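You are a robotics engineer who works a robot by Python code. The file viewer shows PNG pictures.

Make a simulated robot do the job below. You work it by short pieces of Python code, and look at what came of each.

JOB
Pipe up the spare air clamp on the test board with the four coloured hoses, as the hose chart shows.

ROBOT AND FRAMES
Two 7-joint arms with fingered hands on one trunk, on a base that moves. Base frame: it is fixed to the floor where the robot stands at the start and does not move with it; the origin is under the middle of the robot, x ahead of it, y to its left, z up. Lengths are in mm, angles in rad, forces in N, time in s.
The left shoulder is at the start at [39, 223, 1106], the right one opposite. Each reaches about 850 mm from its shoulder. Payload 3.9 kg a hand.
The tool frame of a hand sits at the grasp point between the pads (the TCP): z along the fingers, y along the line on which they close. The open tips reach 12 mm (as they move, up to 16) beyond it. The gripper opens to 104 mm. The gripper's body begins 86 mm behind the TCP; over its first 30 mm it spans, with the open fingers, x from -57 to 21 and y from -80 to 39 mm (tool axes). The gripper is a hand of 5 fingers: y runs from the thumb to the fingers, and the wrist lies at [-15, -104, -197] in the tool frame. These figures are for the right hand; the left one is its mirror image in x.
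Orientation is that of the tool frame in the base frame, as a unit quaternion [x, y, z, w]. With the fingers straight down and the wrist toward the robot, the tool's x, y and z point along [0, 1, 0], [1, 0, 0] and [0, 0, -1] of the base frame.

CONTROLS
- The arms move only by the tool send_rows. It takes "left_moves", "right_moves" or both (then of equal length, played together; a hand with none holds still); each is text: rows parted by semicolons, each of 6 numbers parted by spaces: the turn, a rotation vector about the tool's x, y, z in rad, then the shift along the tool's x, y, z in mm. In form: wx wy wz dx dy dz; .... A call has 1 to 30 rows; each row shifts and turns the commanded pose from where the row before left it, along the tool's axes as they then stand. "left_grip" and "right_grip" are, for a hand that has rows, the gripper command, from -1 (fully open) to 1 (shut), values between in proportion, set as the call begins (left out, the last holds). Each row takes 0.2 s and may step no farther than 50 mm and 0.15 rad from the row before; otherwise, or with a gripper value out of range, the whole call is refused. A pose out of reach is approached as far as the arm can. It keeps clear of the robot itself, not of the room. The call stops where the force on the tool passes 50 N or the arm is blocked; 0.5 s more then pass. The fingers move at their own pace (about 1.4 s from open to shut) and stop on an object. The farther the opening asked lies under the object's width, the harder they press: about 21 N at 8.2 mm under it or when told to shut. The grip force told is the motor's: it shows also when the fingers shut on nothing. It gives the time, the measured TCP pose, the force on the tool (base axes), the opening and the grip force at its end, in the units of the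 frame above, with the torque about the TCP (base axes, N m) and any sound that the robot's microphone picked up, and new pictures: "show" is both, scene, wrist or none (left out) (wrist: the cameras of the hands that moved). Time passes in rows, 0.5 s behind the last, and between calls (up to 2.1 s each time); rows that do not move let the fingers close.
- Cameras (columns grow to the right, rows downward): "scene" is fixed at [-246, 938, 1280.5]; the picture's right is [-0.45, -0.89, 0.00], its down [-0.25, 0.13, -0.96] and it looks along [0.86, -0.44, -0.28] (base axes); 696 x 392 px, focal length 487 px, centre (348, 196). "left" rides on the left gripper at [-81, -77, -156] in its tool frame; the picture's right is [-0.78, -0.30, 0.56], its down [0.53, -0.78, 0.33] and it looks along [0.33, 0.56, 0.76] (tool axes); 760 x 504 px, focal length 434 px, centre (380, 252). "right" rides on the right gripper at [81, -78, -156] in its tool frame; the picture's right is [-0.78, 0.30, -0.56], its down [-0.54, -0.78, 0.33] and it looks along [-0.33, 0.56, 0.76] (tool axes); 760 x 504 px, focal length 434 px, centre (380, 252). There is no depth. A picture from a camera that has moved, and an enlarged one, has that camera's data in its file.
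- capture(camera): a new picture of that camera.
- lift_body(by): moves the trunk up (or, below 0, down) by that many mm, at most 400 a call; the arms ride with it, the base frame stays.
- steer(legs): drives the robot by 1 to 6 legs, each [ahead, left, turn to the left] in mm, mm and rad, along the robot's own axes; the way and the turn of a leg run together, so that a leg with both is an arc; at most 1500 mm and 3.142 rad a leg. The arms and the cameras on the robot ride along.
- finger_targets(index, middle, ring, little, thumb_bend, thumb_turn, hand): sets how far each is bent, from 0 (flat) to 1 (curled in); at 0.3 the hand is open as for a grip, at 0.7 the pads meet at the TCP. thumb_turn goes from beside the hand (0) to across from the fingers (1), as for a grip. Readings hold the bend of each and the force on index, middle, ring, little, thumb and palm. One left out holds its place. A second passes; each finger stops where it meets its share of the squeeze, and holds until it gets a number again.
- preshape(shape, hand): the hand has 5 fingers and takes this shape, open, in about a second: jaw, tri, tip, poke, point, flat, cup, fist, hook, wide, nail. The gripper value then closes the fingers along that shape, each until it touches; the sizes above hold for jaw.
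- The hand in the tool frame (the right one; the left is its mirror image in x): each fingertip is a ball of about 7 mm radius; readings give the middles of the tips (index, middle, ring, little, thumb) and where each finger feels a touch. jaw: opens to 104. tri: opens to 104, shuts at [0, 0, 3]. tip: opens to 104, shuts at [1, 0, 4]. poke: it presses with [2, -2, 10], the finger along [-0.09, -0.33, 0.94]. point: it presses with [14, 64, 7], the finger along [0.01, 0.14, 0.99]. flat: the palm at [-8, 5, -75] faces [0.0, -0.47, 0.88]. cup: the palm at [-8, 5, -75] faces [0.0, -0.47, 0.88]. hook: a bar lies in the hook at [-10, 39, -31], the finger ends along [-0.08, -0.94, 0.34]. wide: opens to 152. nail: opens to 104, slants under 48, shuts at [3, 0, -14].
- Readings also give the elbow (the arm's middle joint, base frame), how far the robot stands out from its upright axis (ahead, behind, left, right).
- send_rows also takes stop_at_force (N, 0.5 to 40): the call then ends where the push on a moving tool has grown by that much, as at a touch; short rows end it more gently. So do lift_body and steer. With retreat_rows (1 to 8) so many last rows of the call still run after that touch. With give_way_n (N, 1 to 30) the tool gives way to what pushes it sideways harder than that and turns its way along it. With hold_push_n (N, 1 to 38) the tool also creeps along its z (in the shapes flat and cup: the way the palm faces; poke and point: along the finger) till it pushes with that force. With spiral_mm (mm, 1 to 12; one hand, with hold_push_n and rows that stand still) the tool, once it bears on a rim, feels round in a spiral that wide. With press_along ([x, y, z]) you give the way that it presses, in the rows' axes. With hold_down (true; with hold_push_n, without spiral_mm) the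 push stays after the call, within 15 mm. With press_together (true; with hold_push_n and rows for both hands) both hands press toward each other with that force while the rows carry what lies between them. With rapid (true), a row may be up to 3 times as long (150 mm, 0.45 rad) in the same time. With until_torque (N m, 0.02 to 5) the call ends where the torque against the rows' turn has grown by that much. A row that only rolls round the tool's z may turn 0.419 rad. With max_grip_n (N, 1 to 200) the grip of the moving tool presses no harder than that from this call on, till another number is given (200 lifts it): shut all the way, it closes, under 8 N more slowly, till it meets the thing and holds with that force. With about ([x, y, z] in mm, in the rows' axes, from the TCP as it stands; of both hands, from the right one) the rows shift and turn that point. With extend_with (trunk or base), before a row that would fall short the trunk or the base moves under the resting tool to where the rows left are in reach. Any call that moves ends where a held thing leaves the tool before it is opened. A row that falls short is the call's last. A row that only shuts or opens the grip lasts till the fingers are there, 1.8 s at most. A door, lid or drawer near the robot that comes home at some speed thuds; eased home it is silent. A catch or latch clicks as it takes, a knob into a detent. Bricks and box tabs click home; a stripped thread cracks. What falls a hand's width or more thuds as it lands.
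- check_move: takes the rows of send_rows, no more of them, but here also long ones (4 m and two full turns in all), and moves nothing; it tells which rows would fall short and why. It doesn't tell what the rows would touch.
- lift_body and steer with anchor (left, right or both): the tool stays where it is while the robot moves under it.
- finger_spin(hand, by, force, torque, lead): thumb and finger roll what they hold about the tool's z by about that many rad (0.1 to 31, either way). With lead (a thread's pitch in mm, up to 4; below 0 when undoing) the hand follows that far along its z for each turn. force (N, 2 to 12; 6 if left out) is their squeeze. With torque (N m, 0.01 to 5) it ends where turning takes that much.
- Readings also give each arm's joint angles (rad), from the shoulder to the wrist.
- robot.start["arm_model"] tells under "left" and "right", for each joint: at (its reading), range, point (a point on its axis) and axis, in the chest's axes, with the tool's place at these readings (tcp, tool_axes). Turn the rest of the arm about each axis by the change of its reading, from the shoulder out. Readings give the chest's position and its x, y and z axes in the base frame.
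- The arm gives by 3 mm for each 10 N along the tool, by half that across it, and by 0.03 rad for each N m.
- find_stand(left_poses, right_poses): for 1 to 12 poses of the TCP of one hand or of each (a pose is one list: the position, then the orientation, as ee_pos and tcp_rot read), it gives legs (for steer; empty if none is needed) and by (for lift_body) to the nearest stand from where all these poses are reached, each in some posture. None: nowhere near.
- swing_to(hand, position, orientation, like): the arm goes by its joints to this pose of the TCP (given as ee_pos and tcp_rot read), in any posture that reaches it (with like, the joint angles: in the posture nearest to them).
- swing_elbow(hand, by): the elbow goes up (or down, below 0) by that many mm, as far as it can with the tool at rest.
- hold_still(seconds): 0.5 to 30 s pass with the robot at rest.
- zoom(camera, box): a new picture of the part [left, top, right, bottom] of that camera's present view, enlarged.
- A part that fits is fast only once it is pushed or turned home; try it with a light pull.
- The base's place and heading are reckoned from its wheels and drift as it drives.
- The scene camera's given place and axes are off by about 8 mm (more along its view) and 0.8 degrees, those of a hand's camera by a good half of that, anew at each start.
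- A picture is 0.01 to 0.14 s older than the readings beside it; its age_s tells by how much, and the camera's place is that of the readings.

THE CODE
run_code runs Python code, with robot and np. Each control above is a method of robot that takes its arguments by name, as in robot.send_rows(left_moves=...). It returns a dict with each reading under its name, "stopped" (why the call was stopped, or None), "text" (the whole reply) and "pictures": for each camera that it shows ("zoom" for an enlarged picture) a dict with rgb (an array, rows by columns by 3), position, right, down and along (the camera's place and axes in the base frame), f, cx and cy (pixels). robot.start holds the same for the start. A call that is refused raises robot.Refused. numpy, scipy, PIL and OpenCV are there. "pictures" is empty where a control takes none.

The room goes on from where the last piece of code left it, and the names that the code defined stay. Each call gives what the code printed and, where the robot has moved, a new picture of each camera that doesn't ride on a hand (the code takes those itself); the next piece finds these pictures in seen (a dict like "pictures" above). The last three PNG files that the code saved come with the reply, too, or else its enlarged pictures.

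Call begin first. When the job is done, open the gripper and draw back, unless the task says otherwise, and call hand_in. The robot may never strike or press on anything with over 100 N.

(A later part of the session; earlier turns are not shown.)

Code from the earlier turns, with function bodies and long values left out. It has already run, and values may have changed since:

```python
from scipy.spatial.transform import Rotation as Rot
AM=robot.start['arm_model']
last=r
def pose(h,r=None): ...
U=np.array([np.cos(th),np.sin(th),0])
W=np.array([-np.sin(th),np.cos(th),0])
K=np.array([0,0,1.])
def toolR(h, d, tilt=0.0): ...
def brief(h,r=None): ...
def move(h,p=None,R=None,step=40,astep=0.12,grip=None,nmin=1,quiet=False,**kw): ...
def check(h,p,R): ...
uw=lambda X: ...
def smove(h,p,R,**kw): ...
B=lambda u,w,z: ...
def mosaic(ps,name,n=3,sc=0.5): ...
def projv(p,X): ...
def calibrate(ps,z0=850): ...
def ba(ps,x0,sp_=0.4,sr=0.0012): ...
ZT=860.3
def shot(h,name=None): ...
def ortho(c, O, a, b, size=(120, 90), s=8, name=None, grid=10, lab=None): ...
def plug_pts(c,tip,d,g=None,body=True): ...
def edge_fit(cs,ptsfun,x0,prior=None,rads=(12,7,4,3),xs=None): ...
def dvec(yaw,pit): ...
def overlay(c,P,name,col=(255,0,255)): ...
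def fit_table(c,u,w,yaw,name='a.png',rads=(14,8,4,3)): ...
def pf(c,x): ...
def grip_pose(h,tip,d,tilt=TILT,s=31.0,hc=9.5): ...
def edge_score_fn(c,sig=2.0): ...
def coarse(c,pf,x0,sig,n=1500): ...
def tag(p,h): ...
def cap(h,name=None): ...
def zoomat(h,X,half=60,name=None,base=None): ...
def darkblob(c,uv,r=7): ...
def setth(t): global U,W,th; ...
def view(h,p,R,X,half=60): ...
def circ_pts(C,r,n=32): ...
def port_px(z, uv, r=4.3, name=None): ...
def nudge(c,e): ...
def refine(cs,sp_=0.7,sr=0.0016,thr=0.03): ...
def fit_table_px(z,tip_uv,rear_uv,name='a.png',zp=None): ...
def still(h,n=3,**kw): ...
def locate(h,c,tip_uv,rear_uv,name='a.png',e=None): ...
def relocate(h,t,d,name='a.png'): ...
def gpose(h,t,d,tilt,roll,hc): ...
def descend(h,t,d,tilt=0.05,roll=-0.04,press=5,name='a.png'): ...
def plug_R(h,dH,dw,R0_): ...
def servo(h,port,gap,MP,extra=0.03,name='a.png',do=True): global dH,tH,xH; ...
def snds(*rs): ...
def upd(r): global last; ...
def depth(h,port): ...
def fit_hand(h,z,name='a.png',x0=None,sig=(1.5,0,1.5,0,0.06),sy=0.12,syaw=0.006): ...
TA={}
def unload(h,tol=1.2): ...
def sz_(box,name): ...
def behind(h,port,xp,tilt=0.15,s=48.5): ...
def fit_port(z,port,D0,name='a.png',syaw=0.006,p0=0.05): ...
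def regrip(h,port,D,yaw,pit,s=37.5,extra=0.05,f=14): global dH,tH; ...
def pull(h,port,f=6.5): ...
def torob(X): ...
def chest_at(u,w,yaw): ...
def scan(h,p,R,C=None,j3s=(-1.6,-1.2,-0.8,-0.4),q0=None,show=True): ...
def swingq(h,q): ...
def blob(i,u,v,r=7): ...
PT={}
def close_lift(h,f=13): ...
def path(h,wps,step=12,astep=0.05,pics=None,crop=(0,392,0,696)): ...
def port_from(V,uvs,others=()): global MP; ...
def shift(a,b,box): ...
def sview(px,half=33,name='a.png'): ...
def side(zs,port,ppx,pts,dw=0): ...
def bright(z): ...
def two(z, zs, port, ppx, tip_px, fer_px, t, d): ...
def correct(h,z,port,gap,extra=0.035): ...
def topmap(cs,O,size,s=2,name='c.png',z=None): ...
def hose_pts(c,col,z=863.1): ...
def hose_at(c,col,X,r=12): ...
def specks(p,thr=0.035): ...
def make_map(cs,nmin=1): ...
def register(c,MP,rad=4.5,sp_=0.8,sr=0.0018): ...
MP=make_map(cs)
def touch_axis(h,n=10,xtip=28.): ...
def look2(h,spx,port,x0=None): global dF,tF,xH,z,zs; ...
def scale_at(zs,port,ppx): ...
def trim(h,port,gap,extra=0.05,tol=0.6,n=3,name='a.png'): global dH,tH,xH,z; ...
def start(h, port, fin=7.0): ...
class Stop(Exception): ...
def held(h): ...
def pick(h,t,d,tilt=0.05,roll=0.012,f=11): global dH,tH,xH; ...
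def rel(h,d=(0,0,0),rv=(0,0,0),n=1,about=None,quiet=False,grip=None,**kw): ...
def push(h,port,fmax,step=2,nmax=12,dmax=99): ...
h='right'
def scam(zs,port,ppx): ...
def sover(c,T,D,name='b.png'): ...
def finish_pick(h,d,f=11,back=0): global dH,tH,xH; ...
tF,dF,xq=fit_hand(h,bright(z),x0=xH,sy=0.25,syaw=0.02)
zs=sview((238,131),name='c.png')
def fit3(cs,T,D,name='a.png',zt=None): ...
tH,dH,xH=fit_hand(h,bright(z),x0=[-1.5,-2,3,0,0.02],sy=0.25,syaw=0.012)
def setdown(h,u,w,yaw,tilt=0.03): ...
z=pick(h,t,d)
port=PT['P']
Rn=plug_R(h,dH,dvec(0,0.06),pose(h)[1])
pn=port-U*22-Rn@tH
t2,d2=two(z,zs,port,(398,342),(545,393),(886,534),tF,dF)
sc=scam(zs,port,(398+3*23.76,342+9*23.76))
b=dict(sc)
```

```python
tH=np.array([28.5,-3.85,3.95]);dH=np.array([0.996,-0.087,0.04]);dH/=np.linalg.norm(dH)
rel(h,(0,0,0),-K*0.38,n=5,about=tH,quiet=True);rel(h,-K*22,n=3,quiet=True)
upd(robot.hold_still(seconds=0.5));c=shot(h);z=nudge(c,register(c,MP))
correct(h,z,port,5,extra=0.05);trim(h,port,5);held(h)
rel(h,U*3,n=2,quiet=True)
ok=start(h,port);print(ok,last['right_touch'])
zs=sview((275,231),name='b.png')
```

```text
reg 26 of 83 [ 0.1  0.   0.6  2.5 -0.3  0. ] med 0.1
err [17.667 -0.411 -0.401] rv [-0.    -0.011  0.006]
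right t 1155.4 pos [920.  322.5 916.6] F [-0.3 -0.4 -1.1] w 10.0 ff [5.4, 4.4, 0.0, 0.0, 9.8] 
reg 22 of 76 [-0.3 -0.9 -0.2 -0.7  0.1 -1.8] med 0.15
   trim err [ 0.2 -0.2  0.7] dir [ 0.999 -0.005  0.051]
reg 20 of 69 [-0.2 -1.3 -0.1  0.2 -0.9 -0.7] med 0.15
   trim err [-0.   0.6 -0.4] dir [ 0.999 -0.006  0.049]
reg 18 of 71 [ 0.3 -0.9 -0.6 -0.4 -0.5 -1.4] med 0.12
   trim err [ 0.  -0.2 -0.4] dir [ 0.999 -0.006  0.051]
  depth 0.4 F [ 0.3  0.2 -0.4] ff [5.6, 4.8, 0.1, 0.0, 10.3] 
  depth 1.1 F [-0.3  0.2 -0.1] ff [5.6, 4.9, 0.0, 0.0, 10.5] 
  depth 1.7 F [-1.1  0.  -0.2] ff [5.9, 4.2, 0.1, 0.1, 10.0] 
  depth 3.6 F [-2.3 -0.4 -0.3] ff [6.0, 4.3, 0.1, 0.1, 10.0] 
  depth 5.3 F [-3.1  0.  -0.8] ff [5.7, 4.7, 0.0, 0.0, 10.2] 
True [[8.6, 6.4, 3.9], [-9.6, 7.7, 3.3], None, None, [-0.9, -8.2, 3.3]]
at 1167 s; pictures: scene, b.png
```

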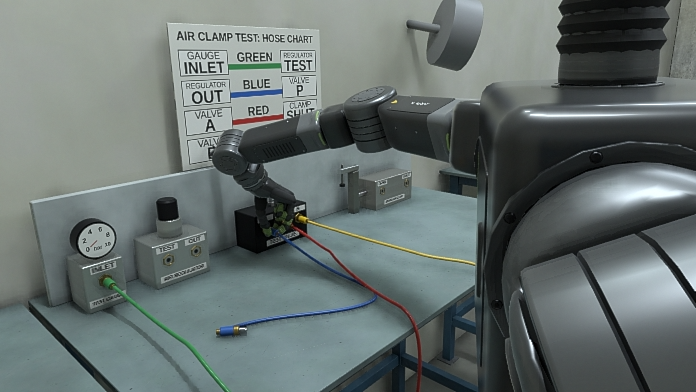

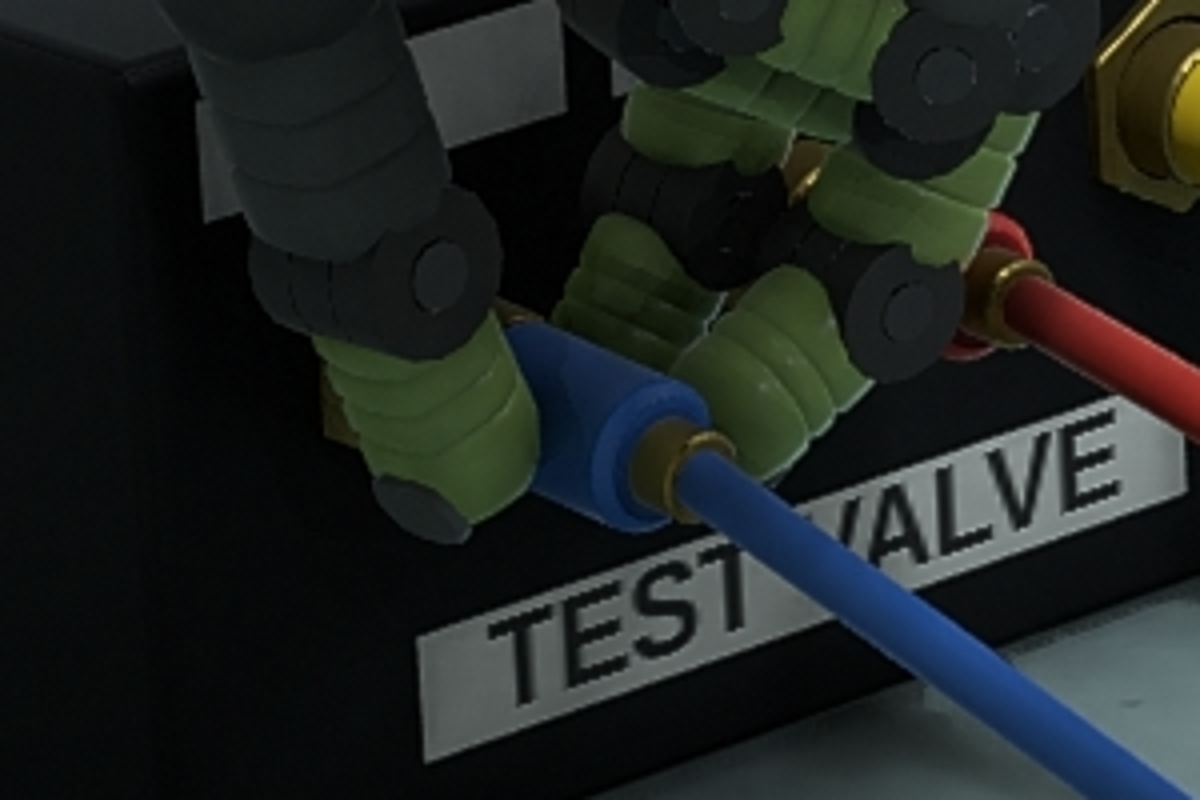

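```python
still(h,4,grip=1,max_grip_n=200)
ok=push(h,port,11.5,step=1.8,nmax=8,dmax=12.5);print(ok,last['right_touch'])
zs=sview((275,231),name='a.png')
```

```text
right t 1168.5 pos [930.2 323.1 916.8] Fm [-3.  -0.  -0.5] w 9.2 ff [10.4, 10.0, 0.1, 0.0, 20.4] [[8.2, 7.8, 4.0], [-8.3, 9.5, 3.0], None, None, [0.8, -6.7, 2.7]] 
  depth 4.7 F [-5.1  0.3 -0. ] ff [10.4, 10.1, 0.0, 0.0, 20.5, 0.1] T [-0.02  0.02  0.01] [] 
  depth 7.6 F [-4.1  0.2 -0.2] ff [11.0, 9.5, 0.0, 0.0, 20.5, 0.0] T [-0.01  0.01 -0.02] [] 
  depth 7.4 F [-6.1  0.5 -0.2] ff [10.3, 9.8, 0.0, 0.1, 20.6, 0.0] T [-0.03  0.04 -0.02] [] 
  depth 9.0 F [-8.2  0.1  1.1] ff [10.4, 9.9, 0.0, 0.0, 20.7, 0.1] T [-0.04  0.05  0.02] [] 
  depth 10.0 F [-11.3   0.5   0.6] ff [10.2, 10.1, 0.1, 0.1, 20.8, 0.0] T [ 0.01  0.03 -0.01] [] 
  depth 11.2 F [-13.    0.    1.1] ff [10.1, 10.2, 0.0, 0.0, 20.1, 0.1] T [ 0.    0.01 -0.01] [] 
False [[6.9, 6.7, 3.9], [-10.1, 8.0, 2.2], None, None, [-1.0, -7.6, 2.8]]
at 1177 s; pictures: scene, a.png
```

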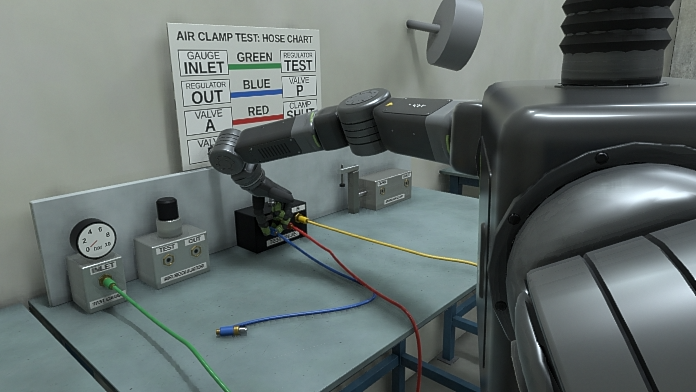

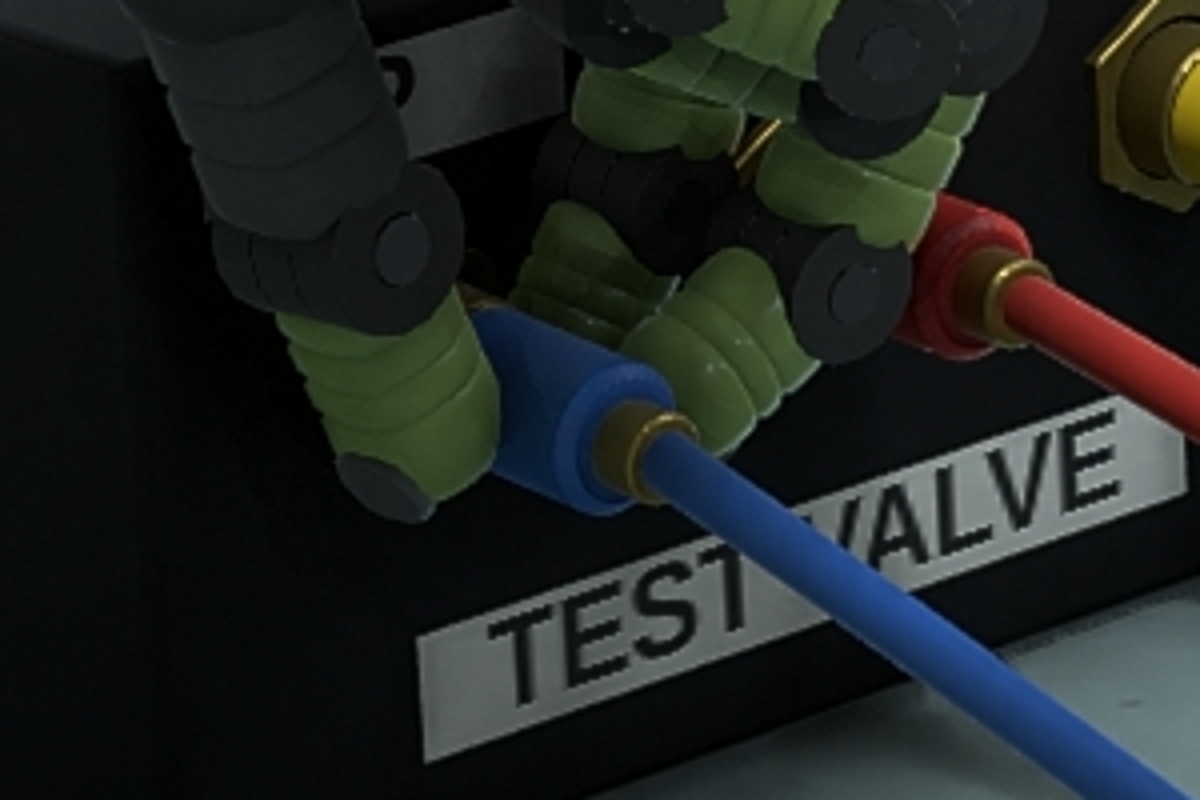

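```python
unload(h);still(h,4,grip=0.6)
Rr=toolR(h,dvec(-0.03,0),0.088)
smove(h,B(923.8,port@W-0.3,917.0),Rr,step=3.5,astep=0.03,quiet=True);still(h,2);brief(h)
zs=sview((275,231),name='b.png')
c=shot(h);e=register(c,MP);z=nudge(zoomat(h,pose(h)[0]+U*12,65,None,c),e);print(uw(z['tp']))
overlay(bright(z),plug_pts(z,port+U*8.3,dvec(0,0.04))[0],'c.png')
```

```text
unloaded [-1.5  0.4  1.5] [934.836 322.881 918.3  ]
right t 1183.0 pos [934.2 322.8 916.4] Fm [-0.1 -0.   0.4] w 21.8 ff [0.0, 0.0, 0.1, 0.0, 0.1] None 
right t 1184.8 pos [923.  323.6 917.4] Fm [-0.2  0.1  0. ] w 21.8 ff [0.1, 0.1, 0.0, 0.0, 0.0] None 
right t 1184.8 pos [746.7, 631.8, 917.4] F [0.1, 0.2, -0.4] w 21.8 g 0.0 ff [0.1, 0.1, 0.0, 0.0, 0.0, 0.1] q [1.646, 0.927, -1.957, 0.962, 1.215, -1.6, 2.22] stop: None
reg 18 of 72 [ 0.5  0.2 -0.7  1.3  0.1  0. ] med 0.21
[924.346 323.388 917.225]
at 1185 s; pictures: scene, b.png, c.png
```

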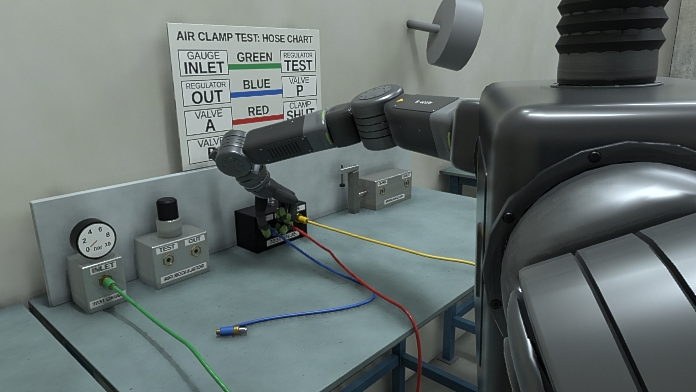

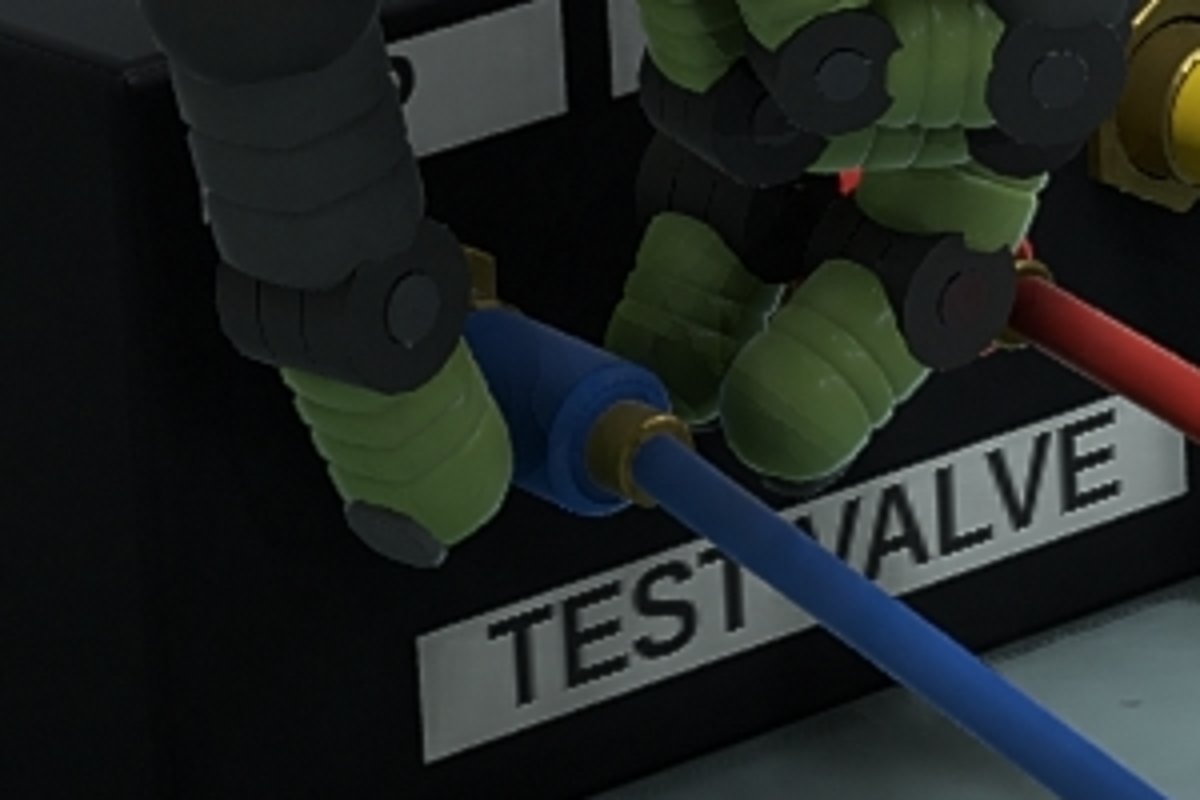

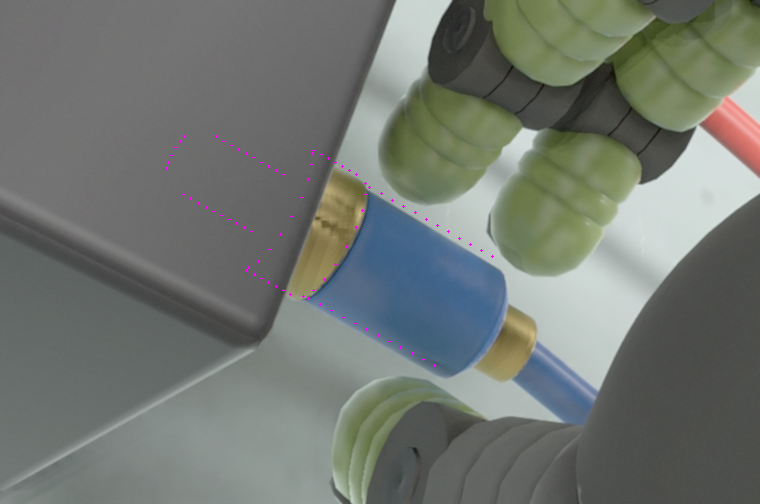

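```python
rel(h,-U*1.0-W*0.3-K*0.9,n=2,quiet=True)
still(h,6,grip=1,max_grip_n=14);print(last['right_fingertips'])
still(h,4,grip=1,max_grip_n=200);print(last['right_fingertips'])
p,R=pose(h);tH=R.T@(port+U*7.5-p)
ok=push(h,port,22,step=2,nmax=10,dmax=16)
print(ok,last['right_touch'],uw(pose(h)[0]))
zs=sview((275,231),name='b.png')
```

```text
right t 1187.9 pos [923.4 322.6 916.2] Fm [-0.6 -0.  -0. ] w 8.0 ff [6.6, 5.7, 0.1, 0.0, 12.8] [[9.0, 7.0, 4.4], [-8.3, 5.2, 3.9], None, None, [0.3, -8.3, 2.9]] 
[[9.0, 11.9, 4.4], [-7.8, 9.0, 4.0], [-25.3, -5.3, -64.1], [-36.7, -6.1, -70.0], [0.0, -12.4, 2.5]]
right t 1189.0 pos [923.1 322.3 916.6] Fm [-1.7 -0.3  0.3] w 5.7 ff [9.8, 14.6, 0.1, 0.0, 21.5] [[8.0, 6.8, 4.4], [-4.1, 5.2, 3.9], None, None, [1.1, -8.3, 2.5]] 
[[8.7, 11.2, 3.4], [-5.9, 8.8, 3.8], [-24.6, -4.3, -65.8], [-37.3, -4.2, -71.6], [0.9, -13.3, 2.9]]
  depth 7.6 F [-6.2 -0.4  0.8] ff [10.0, 15.3, 0.0, 0.1, 21.6, 0.0] T [ 0.04  0.02 -0.03] [] 
  depth 7.5 F [-10.   -0.7   0.7] ff [9.7, 17.4, 0.1, 0.0, 22.3, 0.0] T [ 0.02  0.02 -0.04] [] 
  depth 8.5 F [-13.9  -0.4   0.5] ff [9.5, 18.9, 0.0, 0.1, 22.6, 0.1] T [-0.01  0.06 -0.07] [] 
  depth 8.2 F [-16.9  -1.2   0.2] ff [9.2, 20.9, 0.1, 0.1, 22.4, 0.0] T [-0.    0.02 -0.06] [] 
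  depth 9.2 F [-21.3  -1.8   1. ] ff [9.4, 23.4, 0.1, 0.0, 22.6, 0.0] T [-0.01  0.08 -0.12] [] 
  NEW heard snap
  depth 13.6 F [-17.4  -0.7   1.3] ff [9.0, 21.6, 0.0, 0.0, 22.7, 0.0] T [ 0.    0.06 -0.07] ['heard: snap'] 
True [[6.8, 5.7, 4.1], [-3.7, 5.5, 4.2], None, None, [-0.6, -8.5, 3.2]] [929.147 320.88  917.1  ]
at 1197 s; pictures: scene, b.png
```

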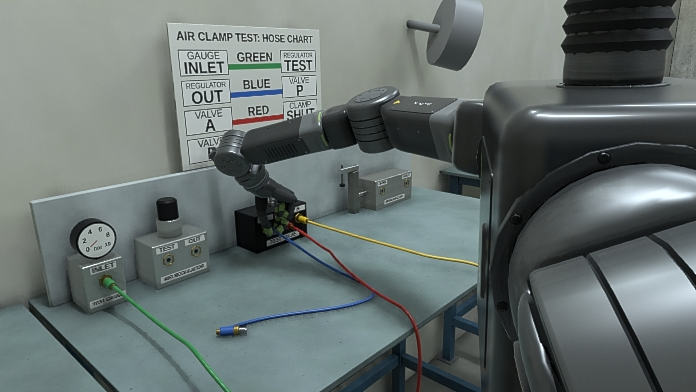

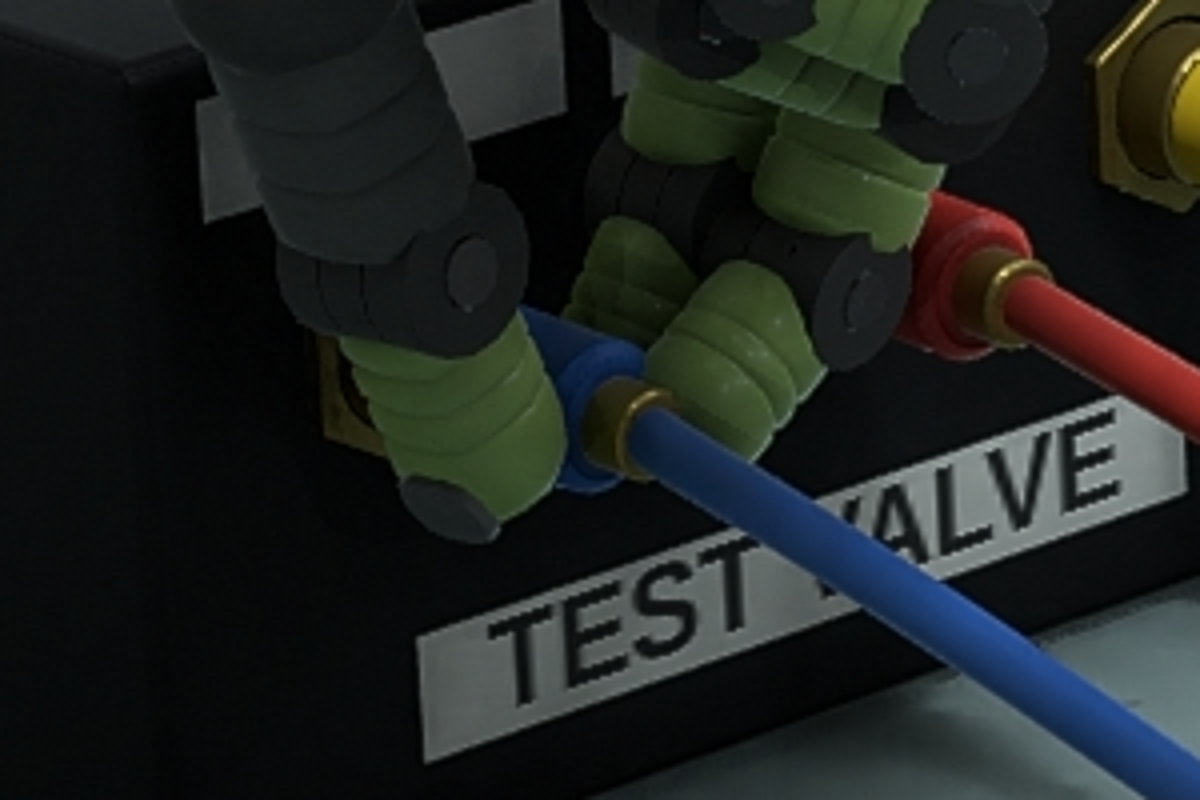

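```python
unload(h);pull(h,port);unload(h)
still(h,4,grip=0.58)
p,R=pose(h)
move(h,p+K*25-U*3,R,step=6,quiet=True)
move(h,p+K*120-U*60,R,step=20,grip=0.5)
zs=sview((283,224),name='b.png')
cs=[]
for u,w,z_,yaw in ((760,480,1060,1.0),(690,590,980,1.5)):
    if smove(h,B(u,w,z_),toolR(h,dvec(yaw,0),0.0),step=25,astep=0.08,quiet=True) is None: continue
    upd(robot.hold_still(seconds=0.7));cs.append(shot(h,'a.png'))
brief(h);topmap(cs,B(730,520,ZT+3),(520,440),s=2,name='c.png')
```

```text
unloaded [-0.2 -1.8  1.3] [926.927 321.514 916.6  ]
  pull depth 11.0 [ 2.9 -2.1  2.2] []
  pull depth 11.3 [ 5.2 -1.8  2.4] []
  pull depth 9.3 [ 8.1 -1.2  1.6] []
unloaded [-0.3 -0.5  1.8] [927.734 323.347 916.4  ]
right t 1214.9 pos [927.3 323.  916.1] Fm [-0.5  0.   0.5] w 22.1 ff [0.0, 0.0, 0.0, 0.0, 0.0] None 
right t 1218.0 pos [691.4, 610.7, 1036.5] F [-0.4, 0.0, -0.2] w 25.1 g 0.0 ff [0.1, 0.0, 0.0, 0.0, 0.0, 0.0] q [1.957, 1.114, -1.951, 1.363, 1.192, -1.92, 2.269] stop: None
right t 1226.0 pos [434.6, 796.5, 979.3] F [0.0, 0.2, 0.4] w 25.1 g 0.1 ff [0.1, 0.0, 0.1, 0.0, 0.0, 0.0] q [1.869, 0.963, -1.925, 2.227, 0.997, -1.562, 1.89] stop: None
at 1226 s; pictures: scene, b.png, a.png, c.png
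```

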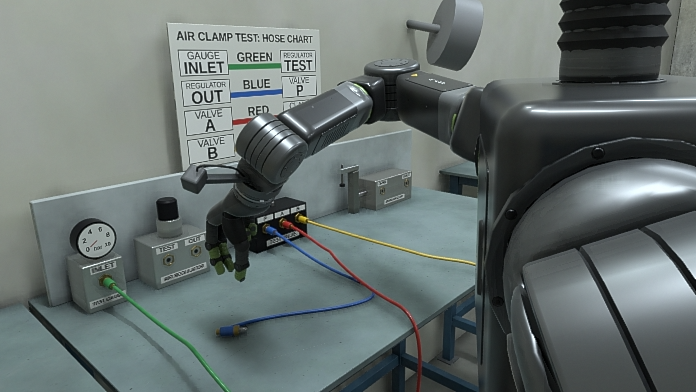

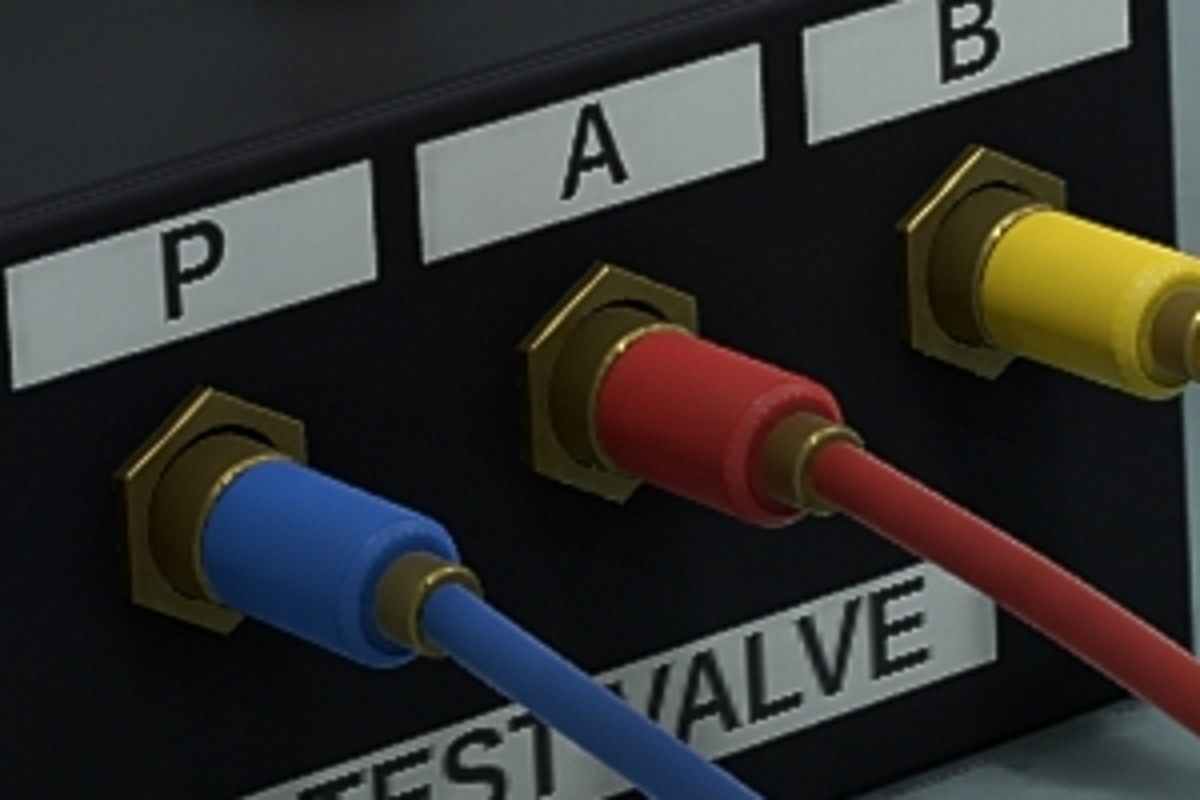

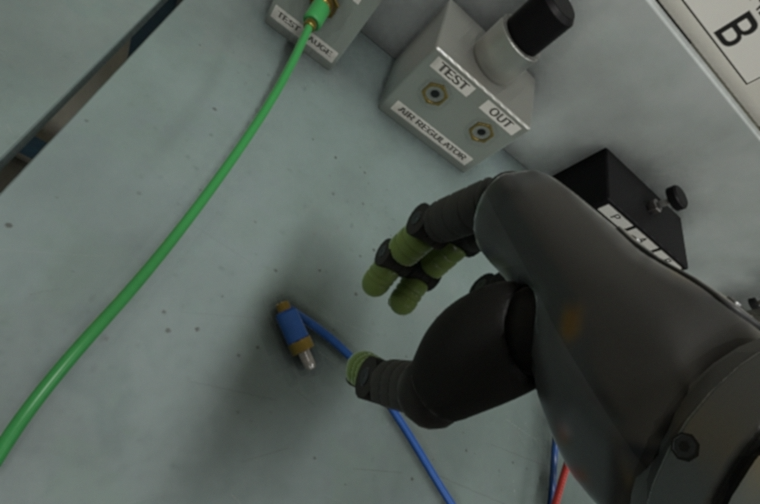

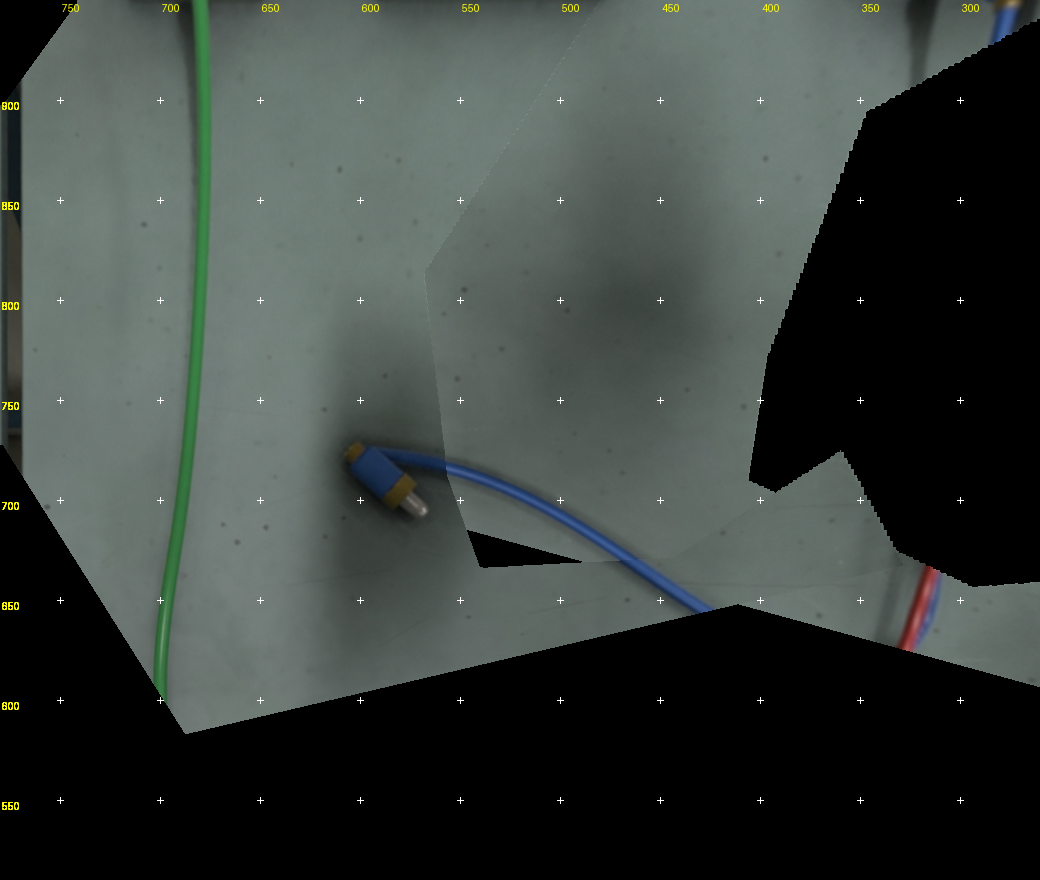

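```python
c=cs[-1];t,d=locate(h,c,(311,369),(285,307),name='a.png')
upd(robot.preshape(shape='poke',hand='right'));print(last['right_fingertips'])
Rp=toolR(h,dvec(1.3,0),0.0);fa=np.array([-0.09,-0.33,0.94]);Rp=plug_R(h,fa/np.linalg.norm(fa),-K,Rp)
fv=np.array(last['right_fingertips'][0]);n_=np.cross(K,d)
X=t-d*5+n_*13;X[2]=ZT+8;print(uw(X),check(h,X-Rp@fv,Rp))
```

```text
plug [691.214 569.715  -2.3     0.043   0.011] score 0.84 med 0.44
[[1.5, 6.3, 5.3], [-9.0, -3.4, -44.4], [-25.6, -6.4, -50.2], [-38.6, -8.9, -56.5], [10.1, 1.4, -38.8]]
[704.238 564.777 868.3  ] every row is in reach
right fingertips at the last pose, as now bent (base frame): [[456.0, 779.0, 870.0], [432.0, 762.0, 912.0], [428.0, 745.0, 916.0], [427.0, 731.0, 919.0], [435.0, 781.0, 908.0]]
at 1228 s; pictures: scene, a.png
```

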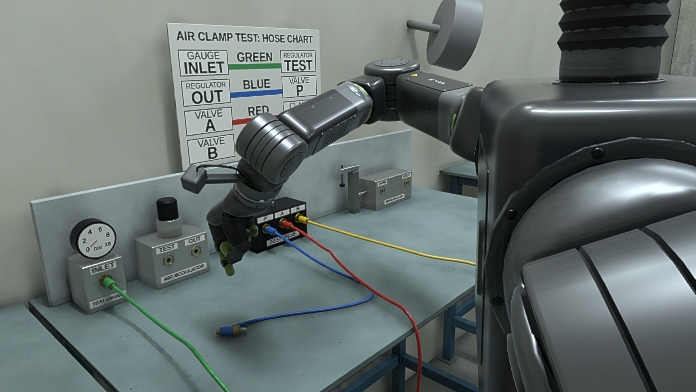

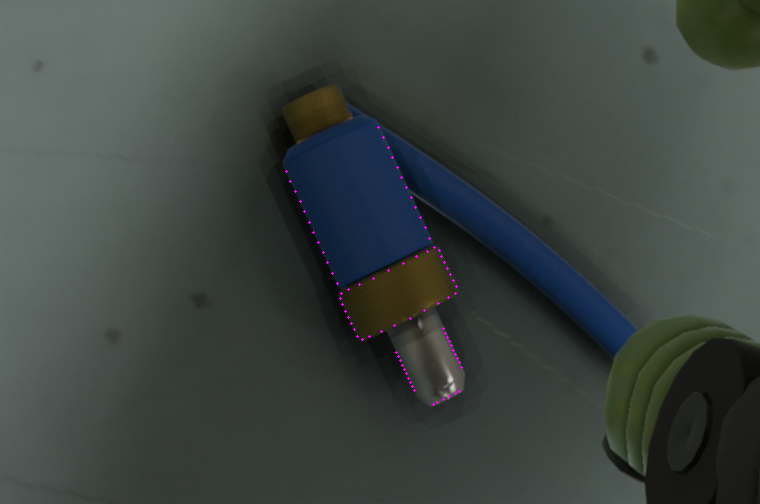

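```python
X=t-d*5+n_*14;X[2]=ZT+9.0
smove(h,X+K*40-Rp@fv,Rp,step=15,astep=0.08,quiet=True);move(h,X+K*6-Rp@fv,Rp,step=6,quiet=True)
rel(h,-K*6,n=4,stop_at_force=3)
C=t-d*38;C[2]=X[2];ims=[shot(h)];v=X-C
for k in range(3):
    for j in range(3):
        v2=Rot.from_rotvec(-K*0.14).apply(v);r=rel(h,v2-v,n=2,quiet=True,stop_at_force=5);v=v2
    ims.append(shot(h))
brief(h);mosaic(ims,'a.png',n=2,sc=0.8)
```

```text
right t 1233.6 pos [696.  565.5 871. ] F [-0.3  0.8  0. ] w 0.0 ff [0.0, 0.0, 0.0, 0.0, 0.0] 
right t 1242.5 pos [414.5, 800.0, 871.5] F [-0.5, -0.2, -0.9] w 0.0 g 0.2 ff [0.0, 0.1, 0.1, 0.0, 0.0, 0.1] q [1.517, 0.668, -2.126, 2.21, 0.464, -1.894, 2.522] stop: None
at 1243 s; pictures: scene, a.png
```

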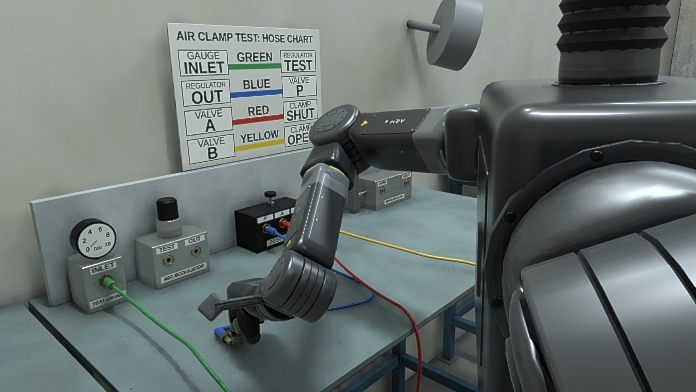

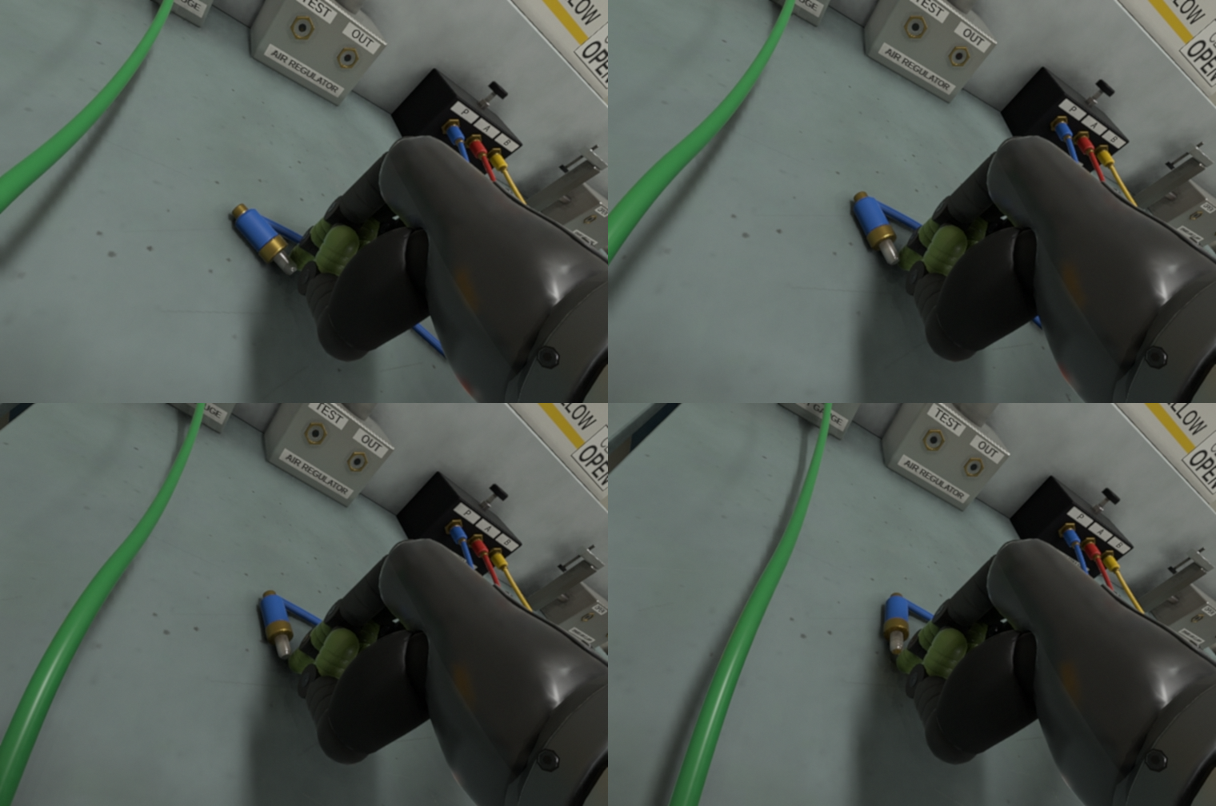

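```python
c=ims[-1];sh=lambda x,y:((x-608)/0.8,(y-403)/0.8)
t,d=locate(h,c,sh(896,656),sh(897,598),name='a.png');fp=c['tp']+c['tR']@fv;print(uw(fp),'s',(t-fp)@d,'lat',(fp-t)@np.cross(K,d))
```

```text
plug [679.772 610.335   3.037   0.005   0.013] score 0.85 med 0.27
[681.103 601.088 867.848] s 2.284587278428494 lat 9.058318651804807
at 1243 s; pictures: a.png
```

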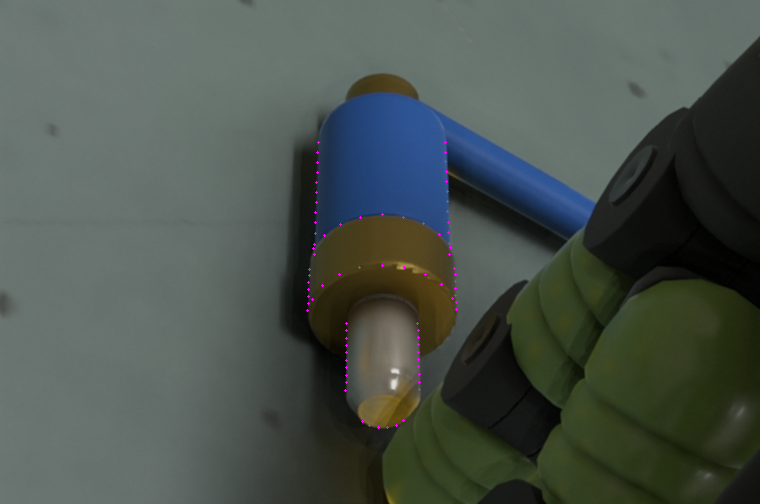

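```python
n_=np.cross(K,d);X=t-d*6+n_*11;X[2]=fp[2];rel(h,X-fp,n=2,quiet=True)
C=t-d*46;C[2]=X[2];v=X-C
for j in range(10):
    v2=Rot.from_rotvec(-K*0.135).apply(v);r=rel(h,v2-v,n=2,quiet=True,stop_at_force=5);v=v2
    if r['stopped']:break
rel(h,-U*4,n=1,quiet=True);rel(h,K*50,n=5,quiet=True)
upd(robot.preshape(shape='tri',hand='right'))
smove(h,B(740,590,980),toolR(h,dvec(1.5,0),0.0),step=20,astep=0.08,quiet=True,grip=0.5);upd(robot.hold_still(seconds=0.6));c=shot(h,'a.png')
```

```text
at 1259 s; pictures: scene, a.png
```

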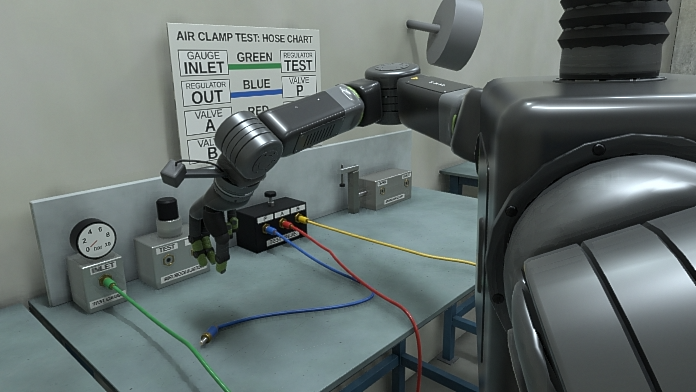

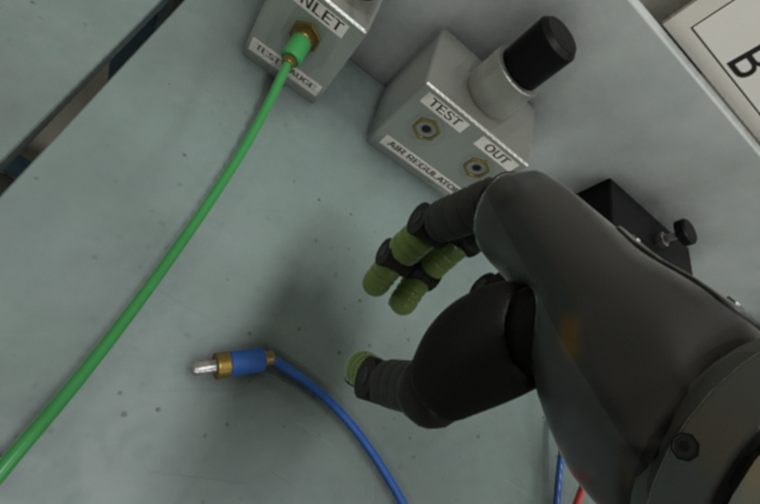

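```python
t,d=locate(h,c,(193,369),(267,358),name='a.png')
pg,Rg=gpose(h,t,d,0.05,0.012,8.5);print(check(h,pg,Rg)[:300])
for yw in (0.1,-0.04):
    for u in (900,938): print(yw,u,check(h,B(u,503,917),toolR(h,dvec(yw,0),0.08))[:400])
```

```text
plug [712.624 640.854   2.107   0.038   0.01 ] score 0.81 med 0.39
every row is in reach
right fingertips at the last pose, as now bent (base frame): [[466.0, 857.0, 869.0], [480.0, 846.0, 868.0], [478.0, 813.0, 926.0], [487.0, 805.0, 933.0], [448.0, 819.0, 869.0]]
0.1 900 every row is in reach
right fingertips at the last pose, as now bent (base frame): [[679.0, 778.0, 914.0], [663.0, 770.0, 913.0], [632.0, 784.0, 970.0], [621.0, 780.0, 976.0], [652.0, 810.0, 914.0]]
0.1 938 every row is in reach
right fingertips at the last pose, as now bent (base frame): [[714.0, 791.0, 914.0], [698.0, 783.0, 913.0], [668.0, 798.0, 970.0], [657.0, 794.0, 976.0], [688.0, 824.0, 915.0]]
-0.04 900 every row is in reach
right fingertips at the last pose, as now bent (base frame): [[677.0, 776.0, 914.0], [660.0, 770.0, 913.0], [631.0, 789.0, 970.0], [620.0, 786.0, 976.0], [655.0, 811.0, 915.0]]
-0.04 938 every row is in reach
right fingertips at the last pose, as now bent (base frame): [[712.0, 789.0, 914.0], [695.0, 783.0, 913.0], [667.0, 802.0, 970.0], [655.0, 799.0, 976.0], [690.0, 825.0, 914.0]]
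at 1259 s; pictures: scene, a.png
```

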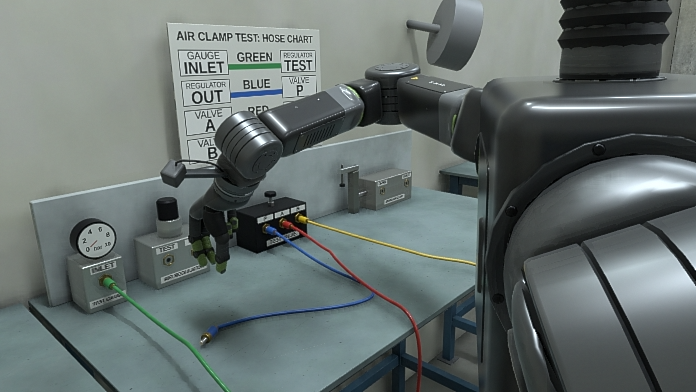

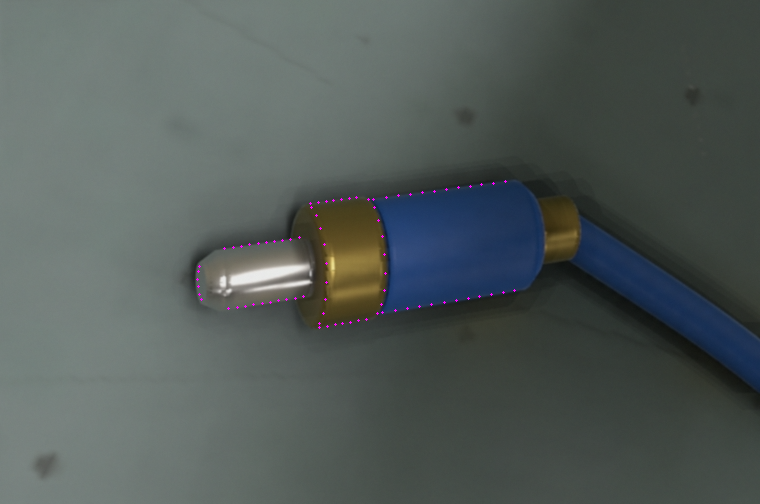

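```python
tb,db=t,d
X=B(953.7,504,914.9)
V=[view(h,B(865,505,935),toolR(h,dvec(1.1,0),0.1),X,50),view(h,B(880,430,935),toolR(h,dvec(1.0,0),0.25),X,50)]
oth=[]
for u,yw in ((880,0.4),(905,0.08),(922,0.05)):
    smove(h,B(u,503,922),toolR(h,dvec(yw,0),0.08),step=12,astep=0.06,quiet=True);upd(robot.hold_still(seconds=0.7));oth.append(shot(h))
brief(h);print(AM['right']['range'])
mosaic([V[0][1],V[1][1]],'a.png',n=2,sc=1);mosaic([V[0][0],V[1][0]]+oth,'b.png',n=3,sc=0.6)
```

```text
right t 1274.8 pos [682.9, 798.3, 921.6] F [-0.4, -0.3, -0.7] w 26.0 g 0.1 ff [0.1, 0.1, 0.0, 0.1, 0.1, 0.1] q [1.569, 0.536, -1.834, 0.749, 1.215, -1.724, 2.281] stop: None
[[-1.15192, 2.96706], [-0.40143, 2.56563], [-2.56563, 2.56563], [0.03491, 2.51327], [-2.86234, 2.86234], [-2.00713, 2.00713], [-3.00197, 3.00197]]
at 1275 s; pictures: scene, a.png, b.png
```

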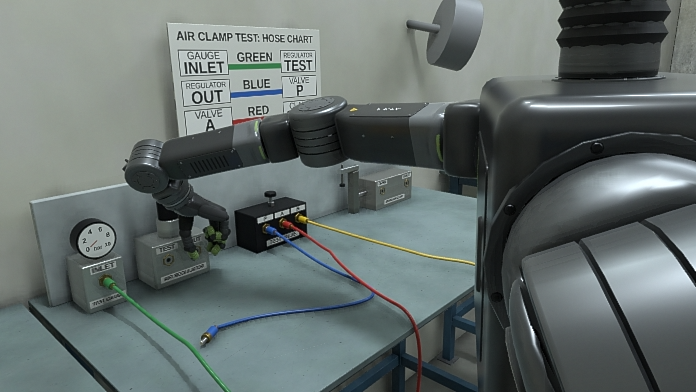

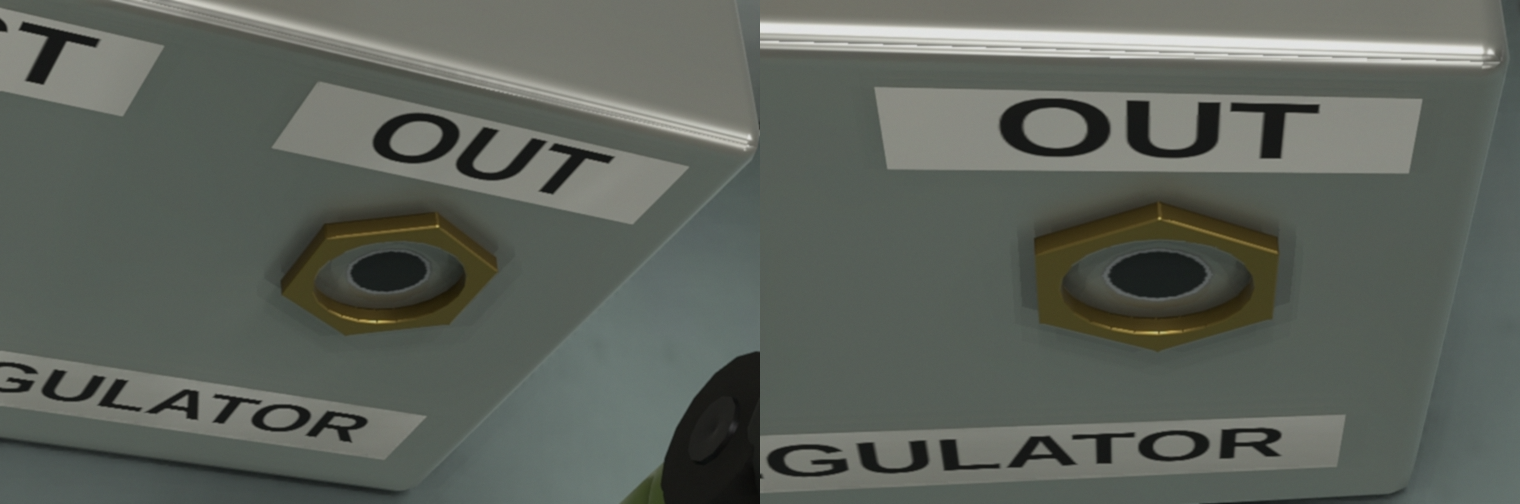

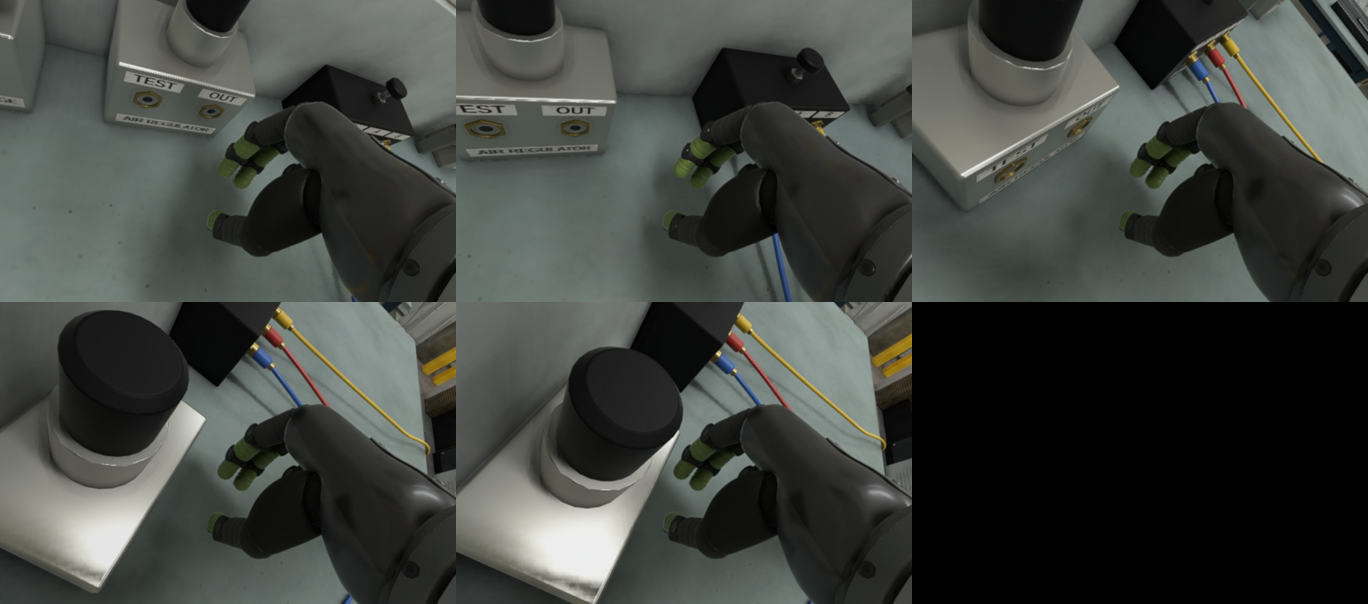

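```python
MPv=MP.copy()
PO,csn=port_from(V,[(389,271),(398,274)],oth);PT['OUT']=PO
for c in oth: e=register(c,MP)
sz_((90,110,280,290),'a.png');zs=sview((200,251),name='b.png')
```

```text
matches [(1, 0, 13), (2, 0, 12), (2, 1, 8), (3, 0, 9), (3, 1, 4), (3, 2, 9), (4, 0, 7), (4, 1, 3), (4, 2, 8), (4, 3, 12)] med 0.09
port [952.036 503.22  914.814] r 4.3 med 0.13
port [952.169 503.252 914.783] r 4.33 med 0.24
tri [952.049 503.25  914.883] [0.1, 0.1]
port [952.037 503.262 914.9  ]
reg 28 of 38 [ 0.1  0.5  0.7 -0.2 -0.6 -0.2] med 0.03
reg 29 of 37 [-0.1 -0.4  0.3 -0.  -0.4 -0.2] med 0.02
reg 21 of 28 [-0.6 -1.  -0.4 -0.2  0.1 -1.2] med 0.04
at 1275 s; pictures: a.png, b.png
```

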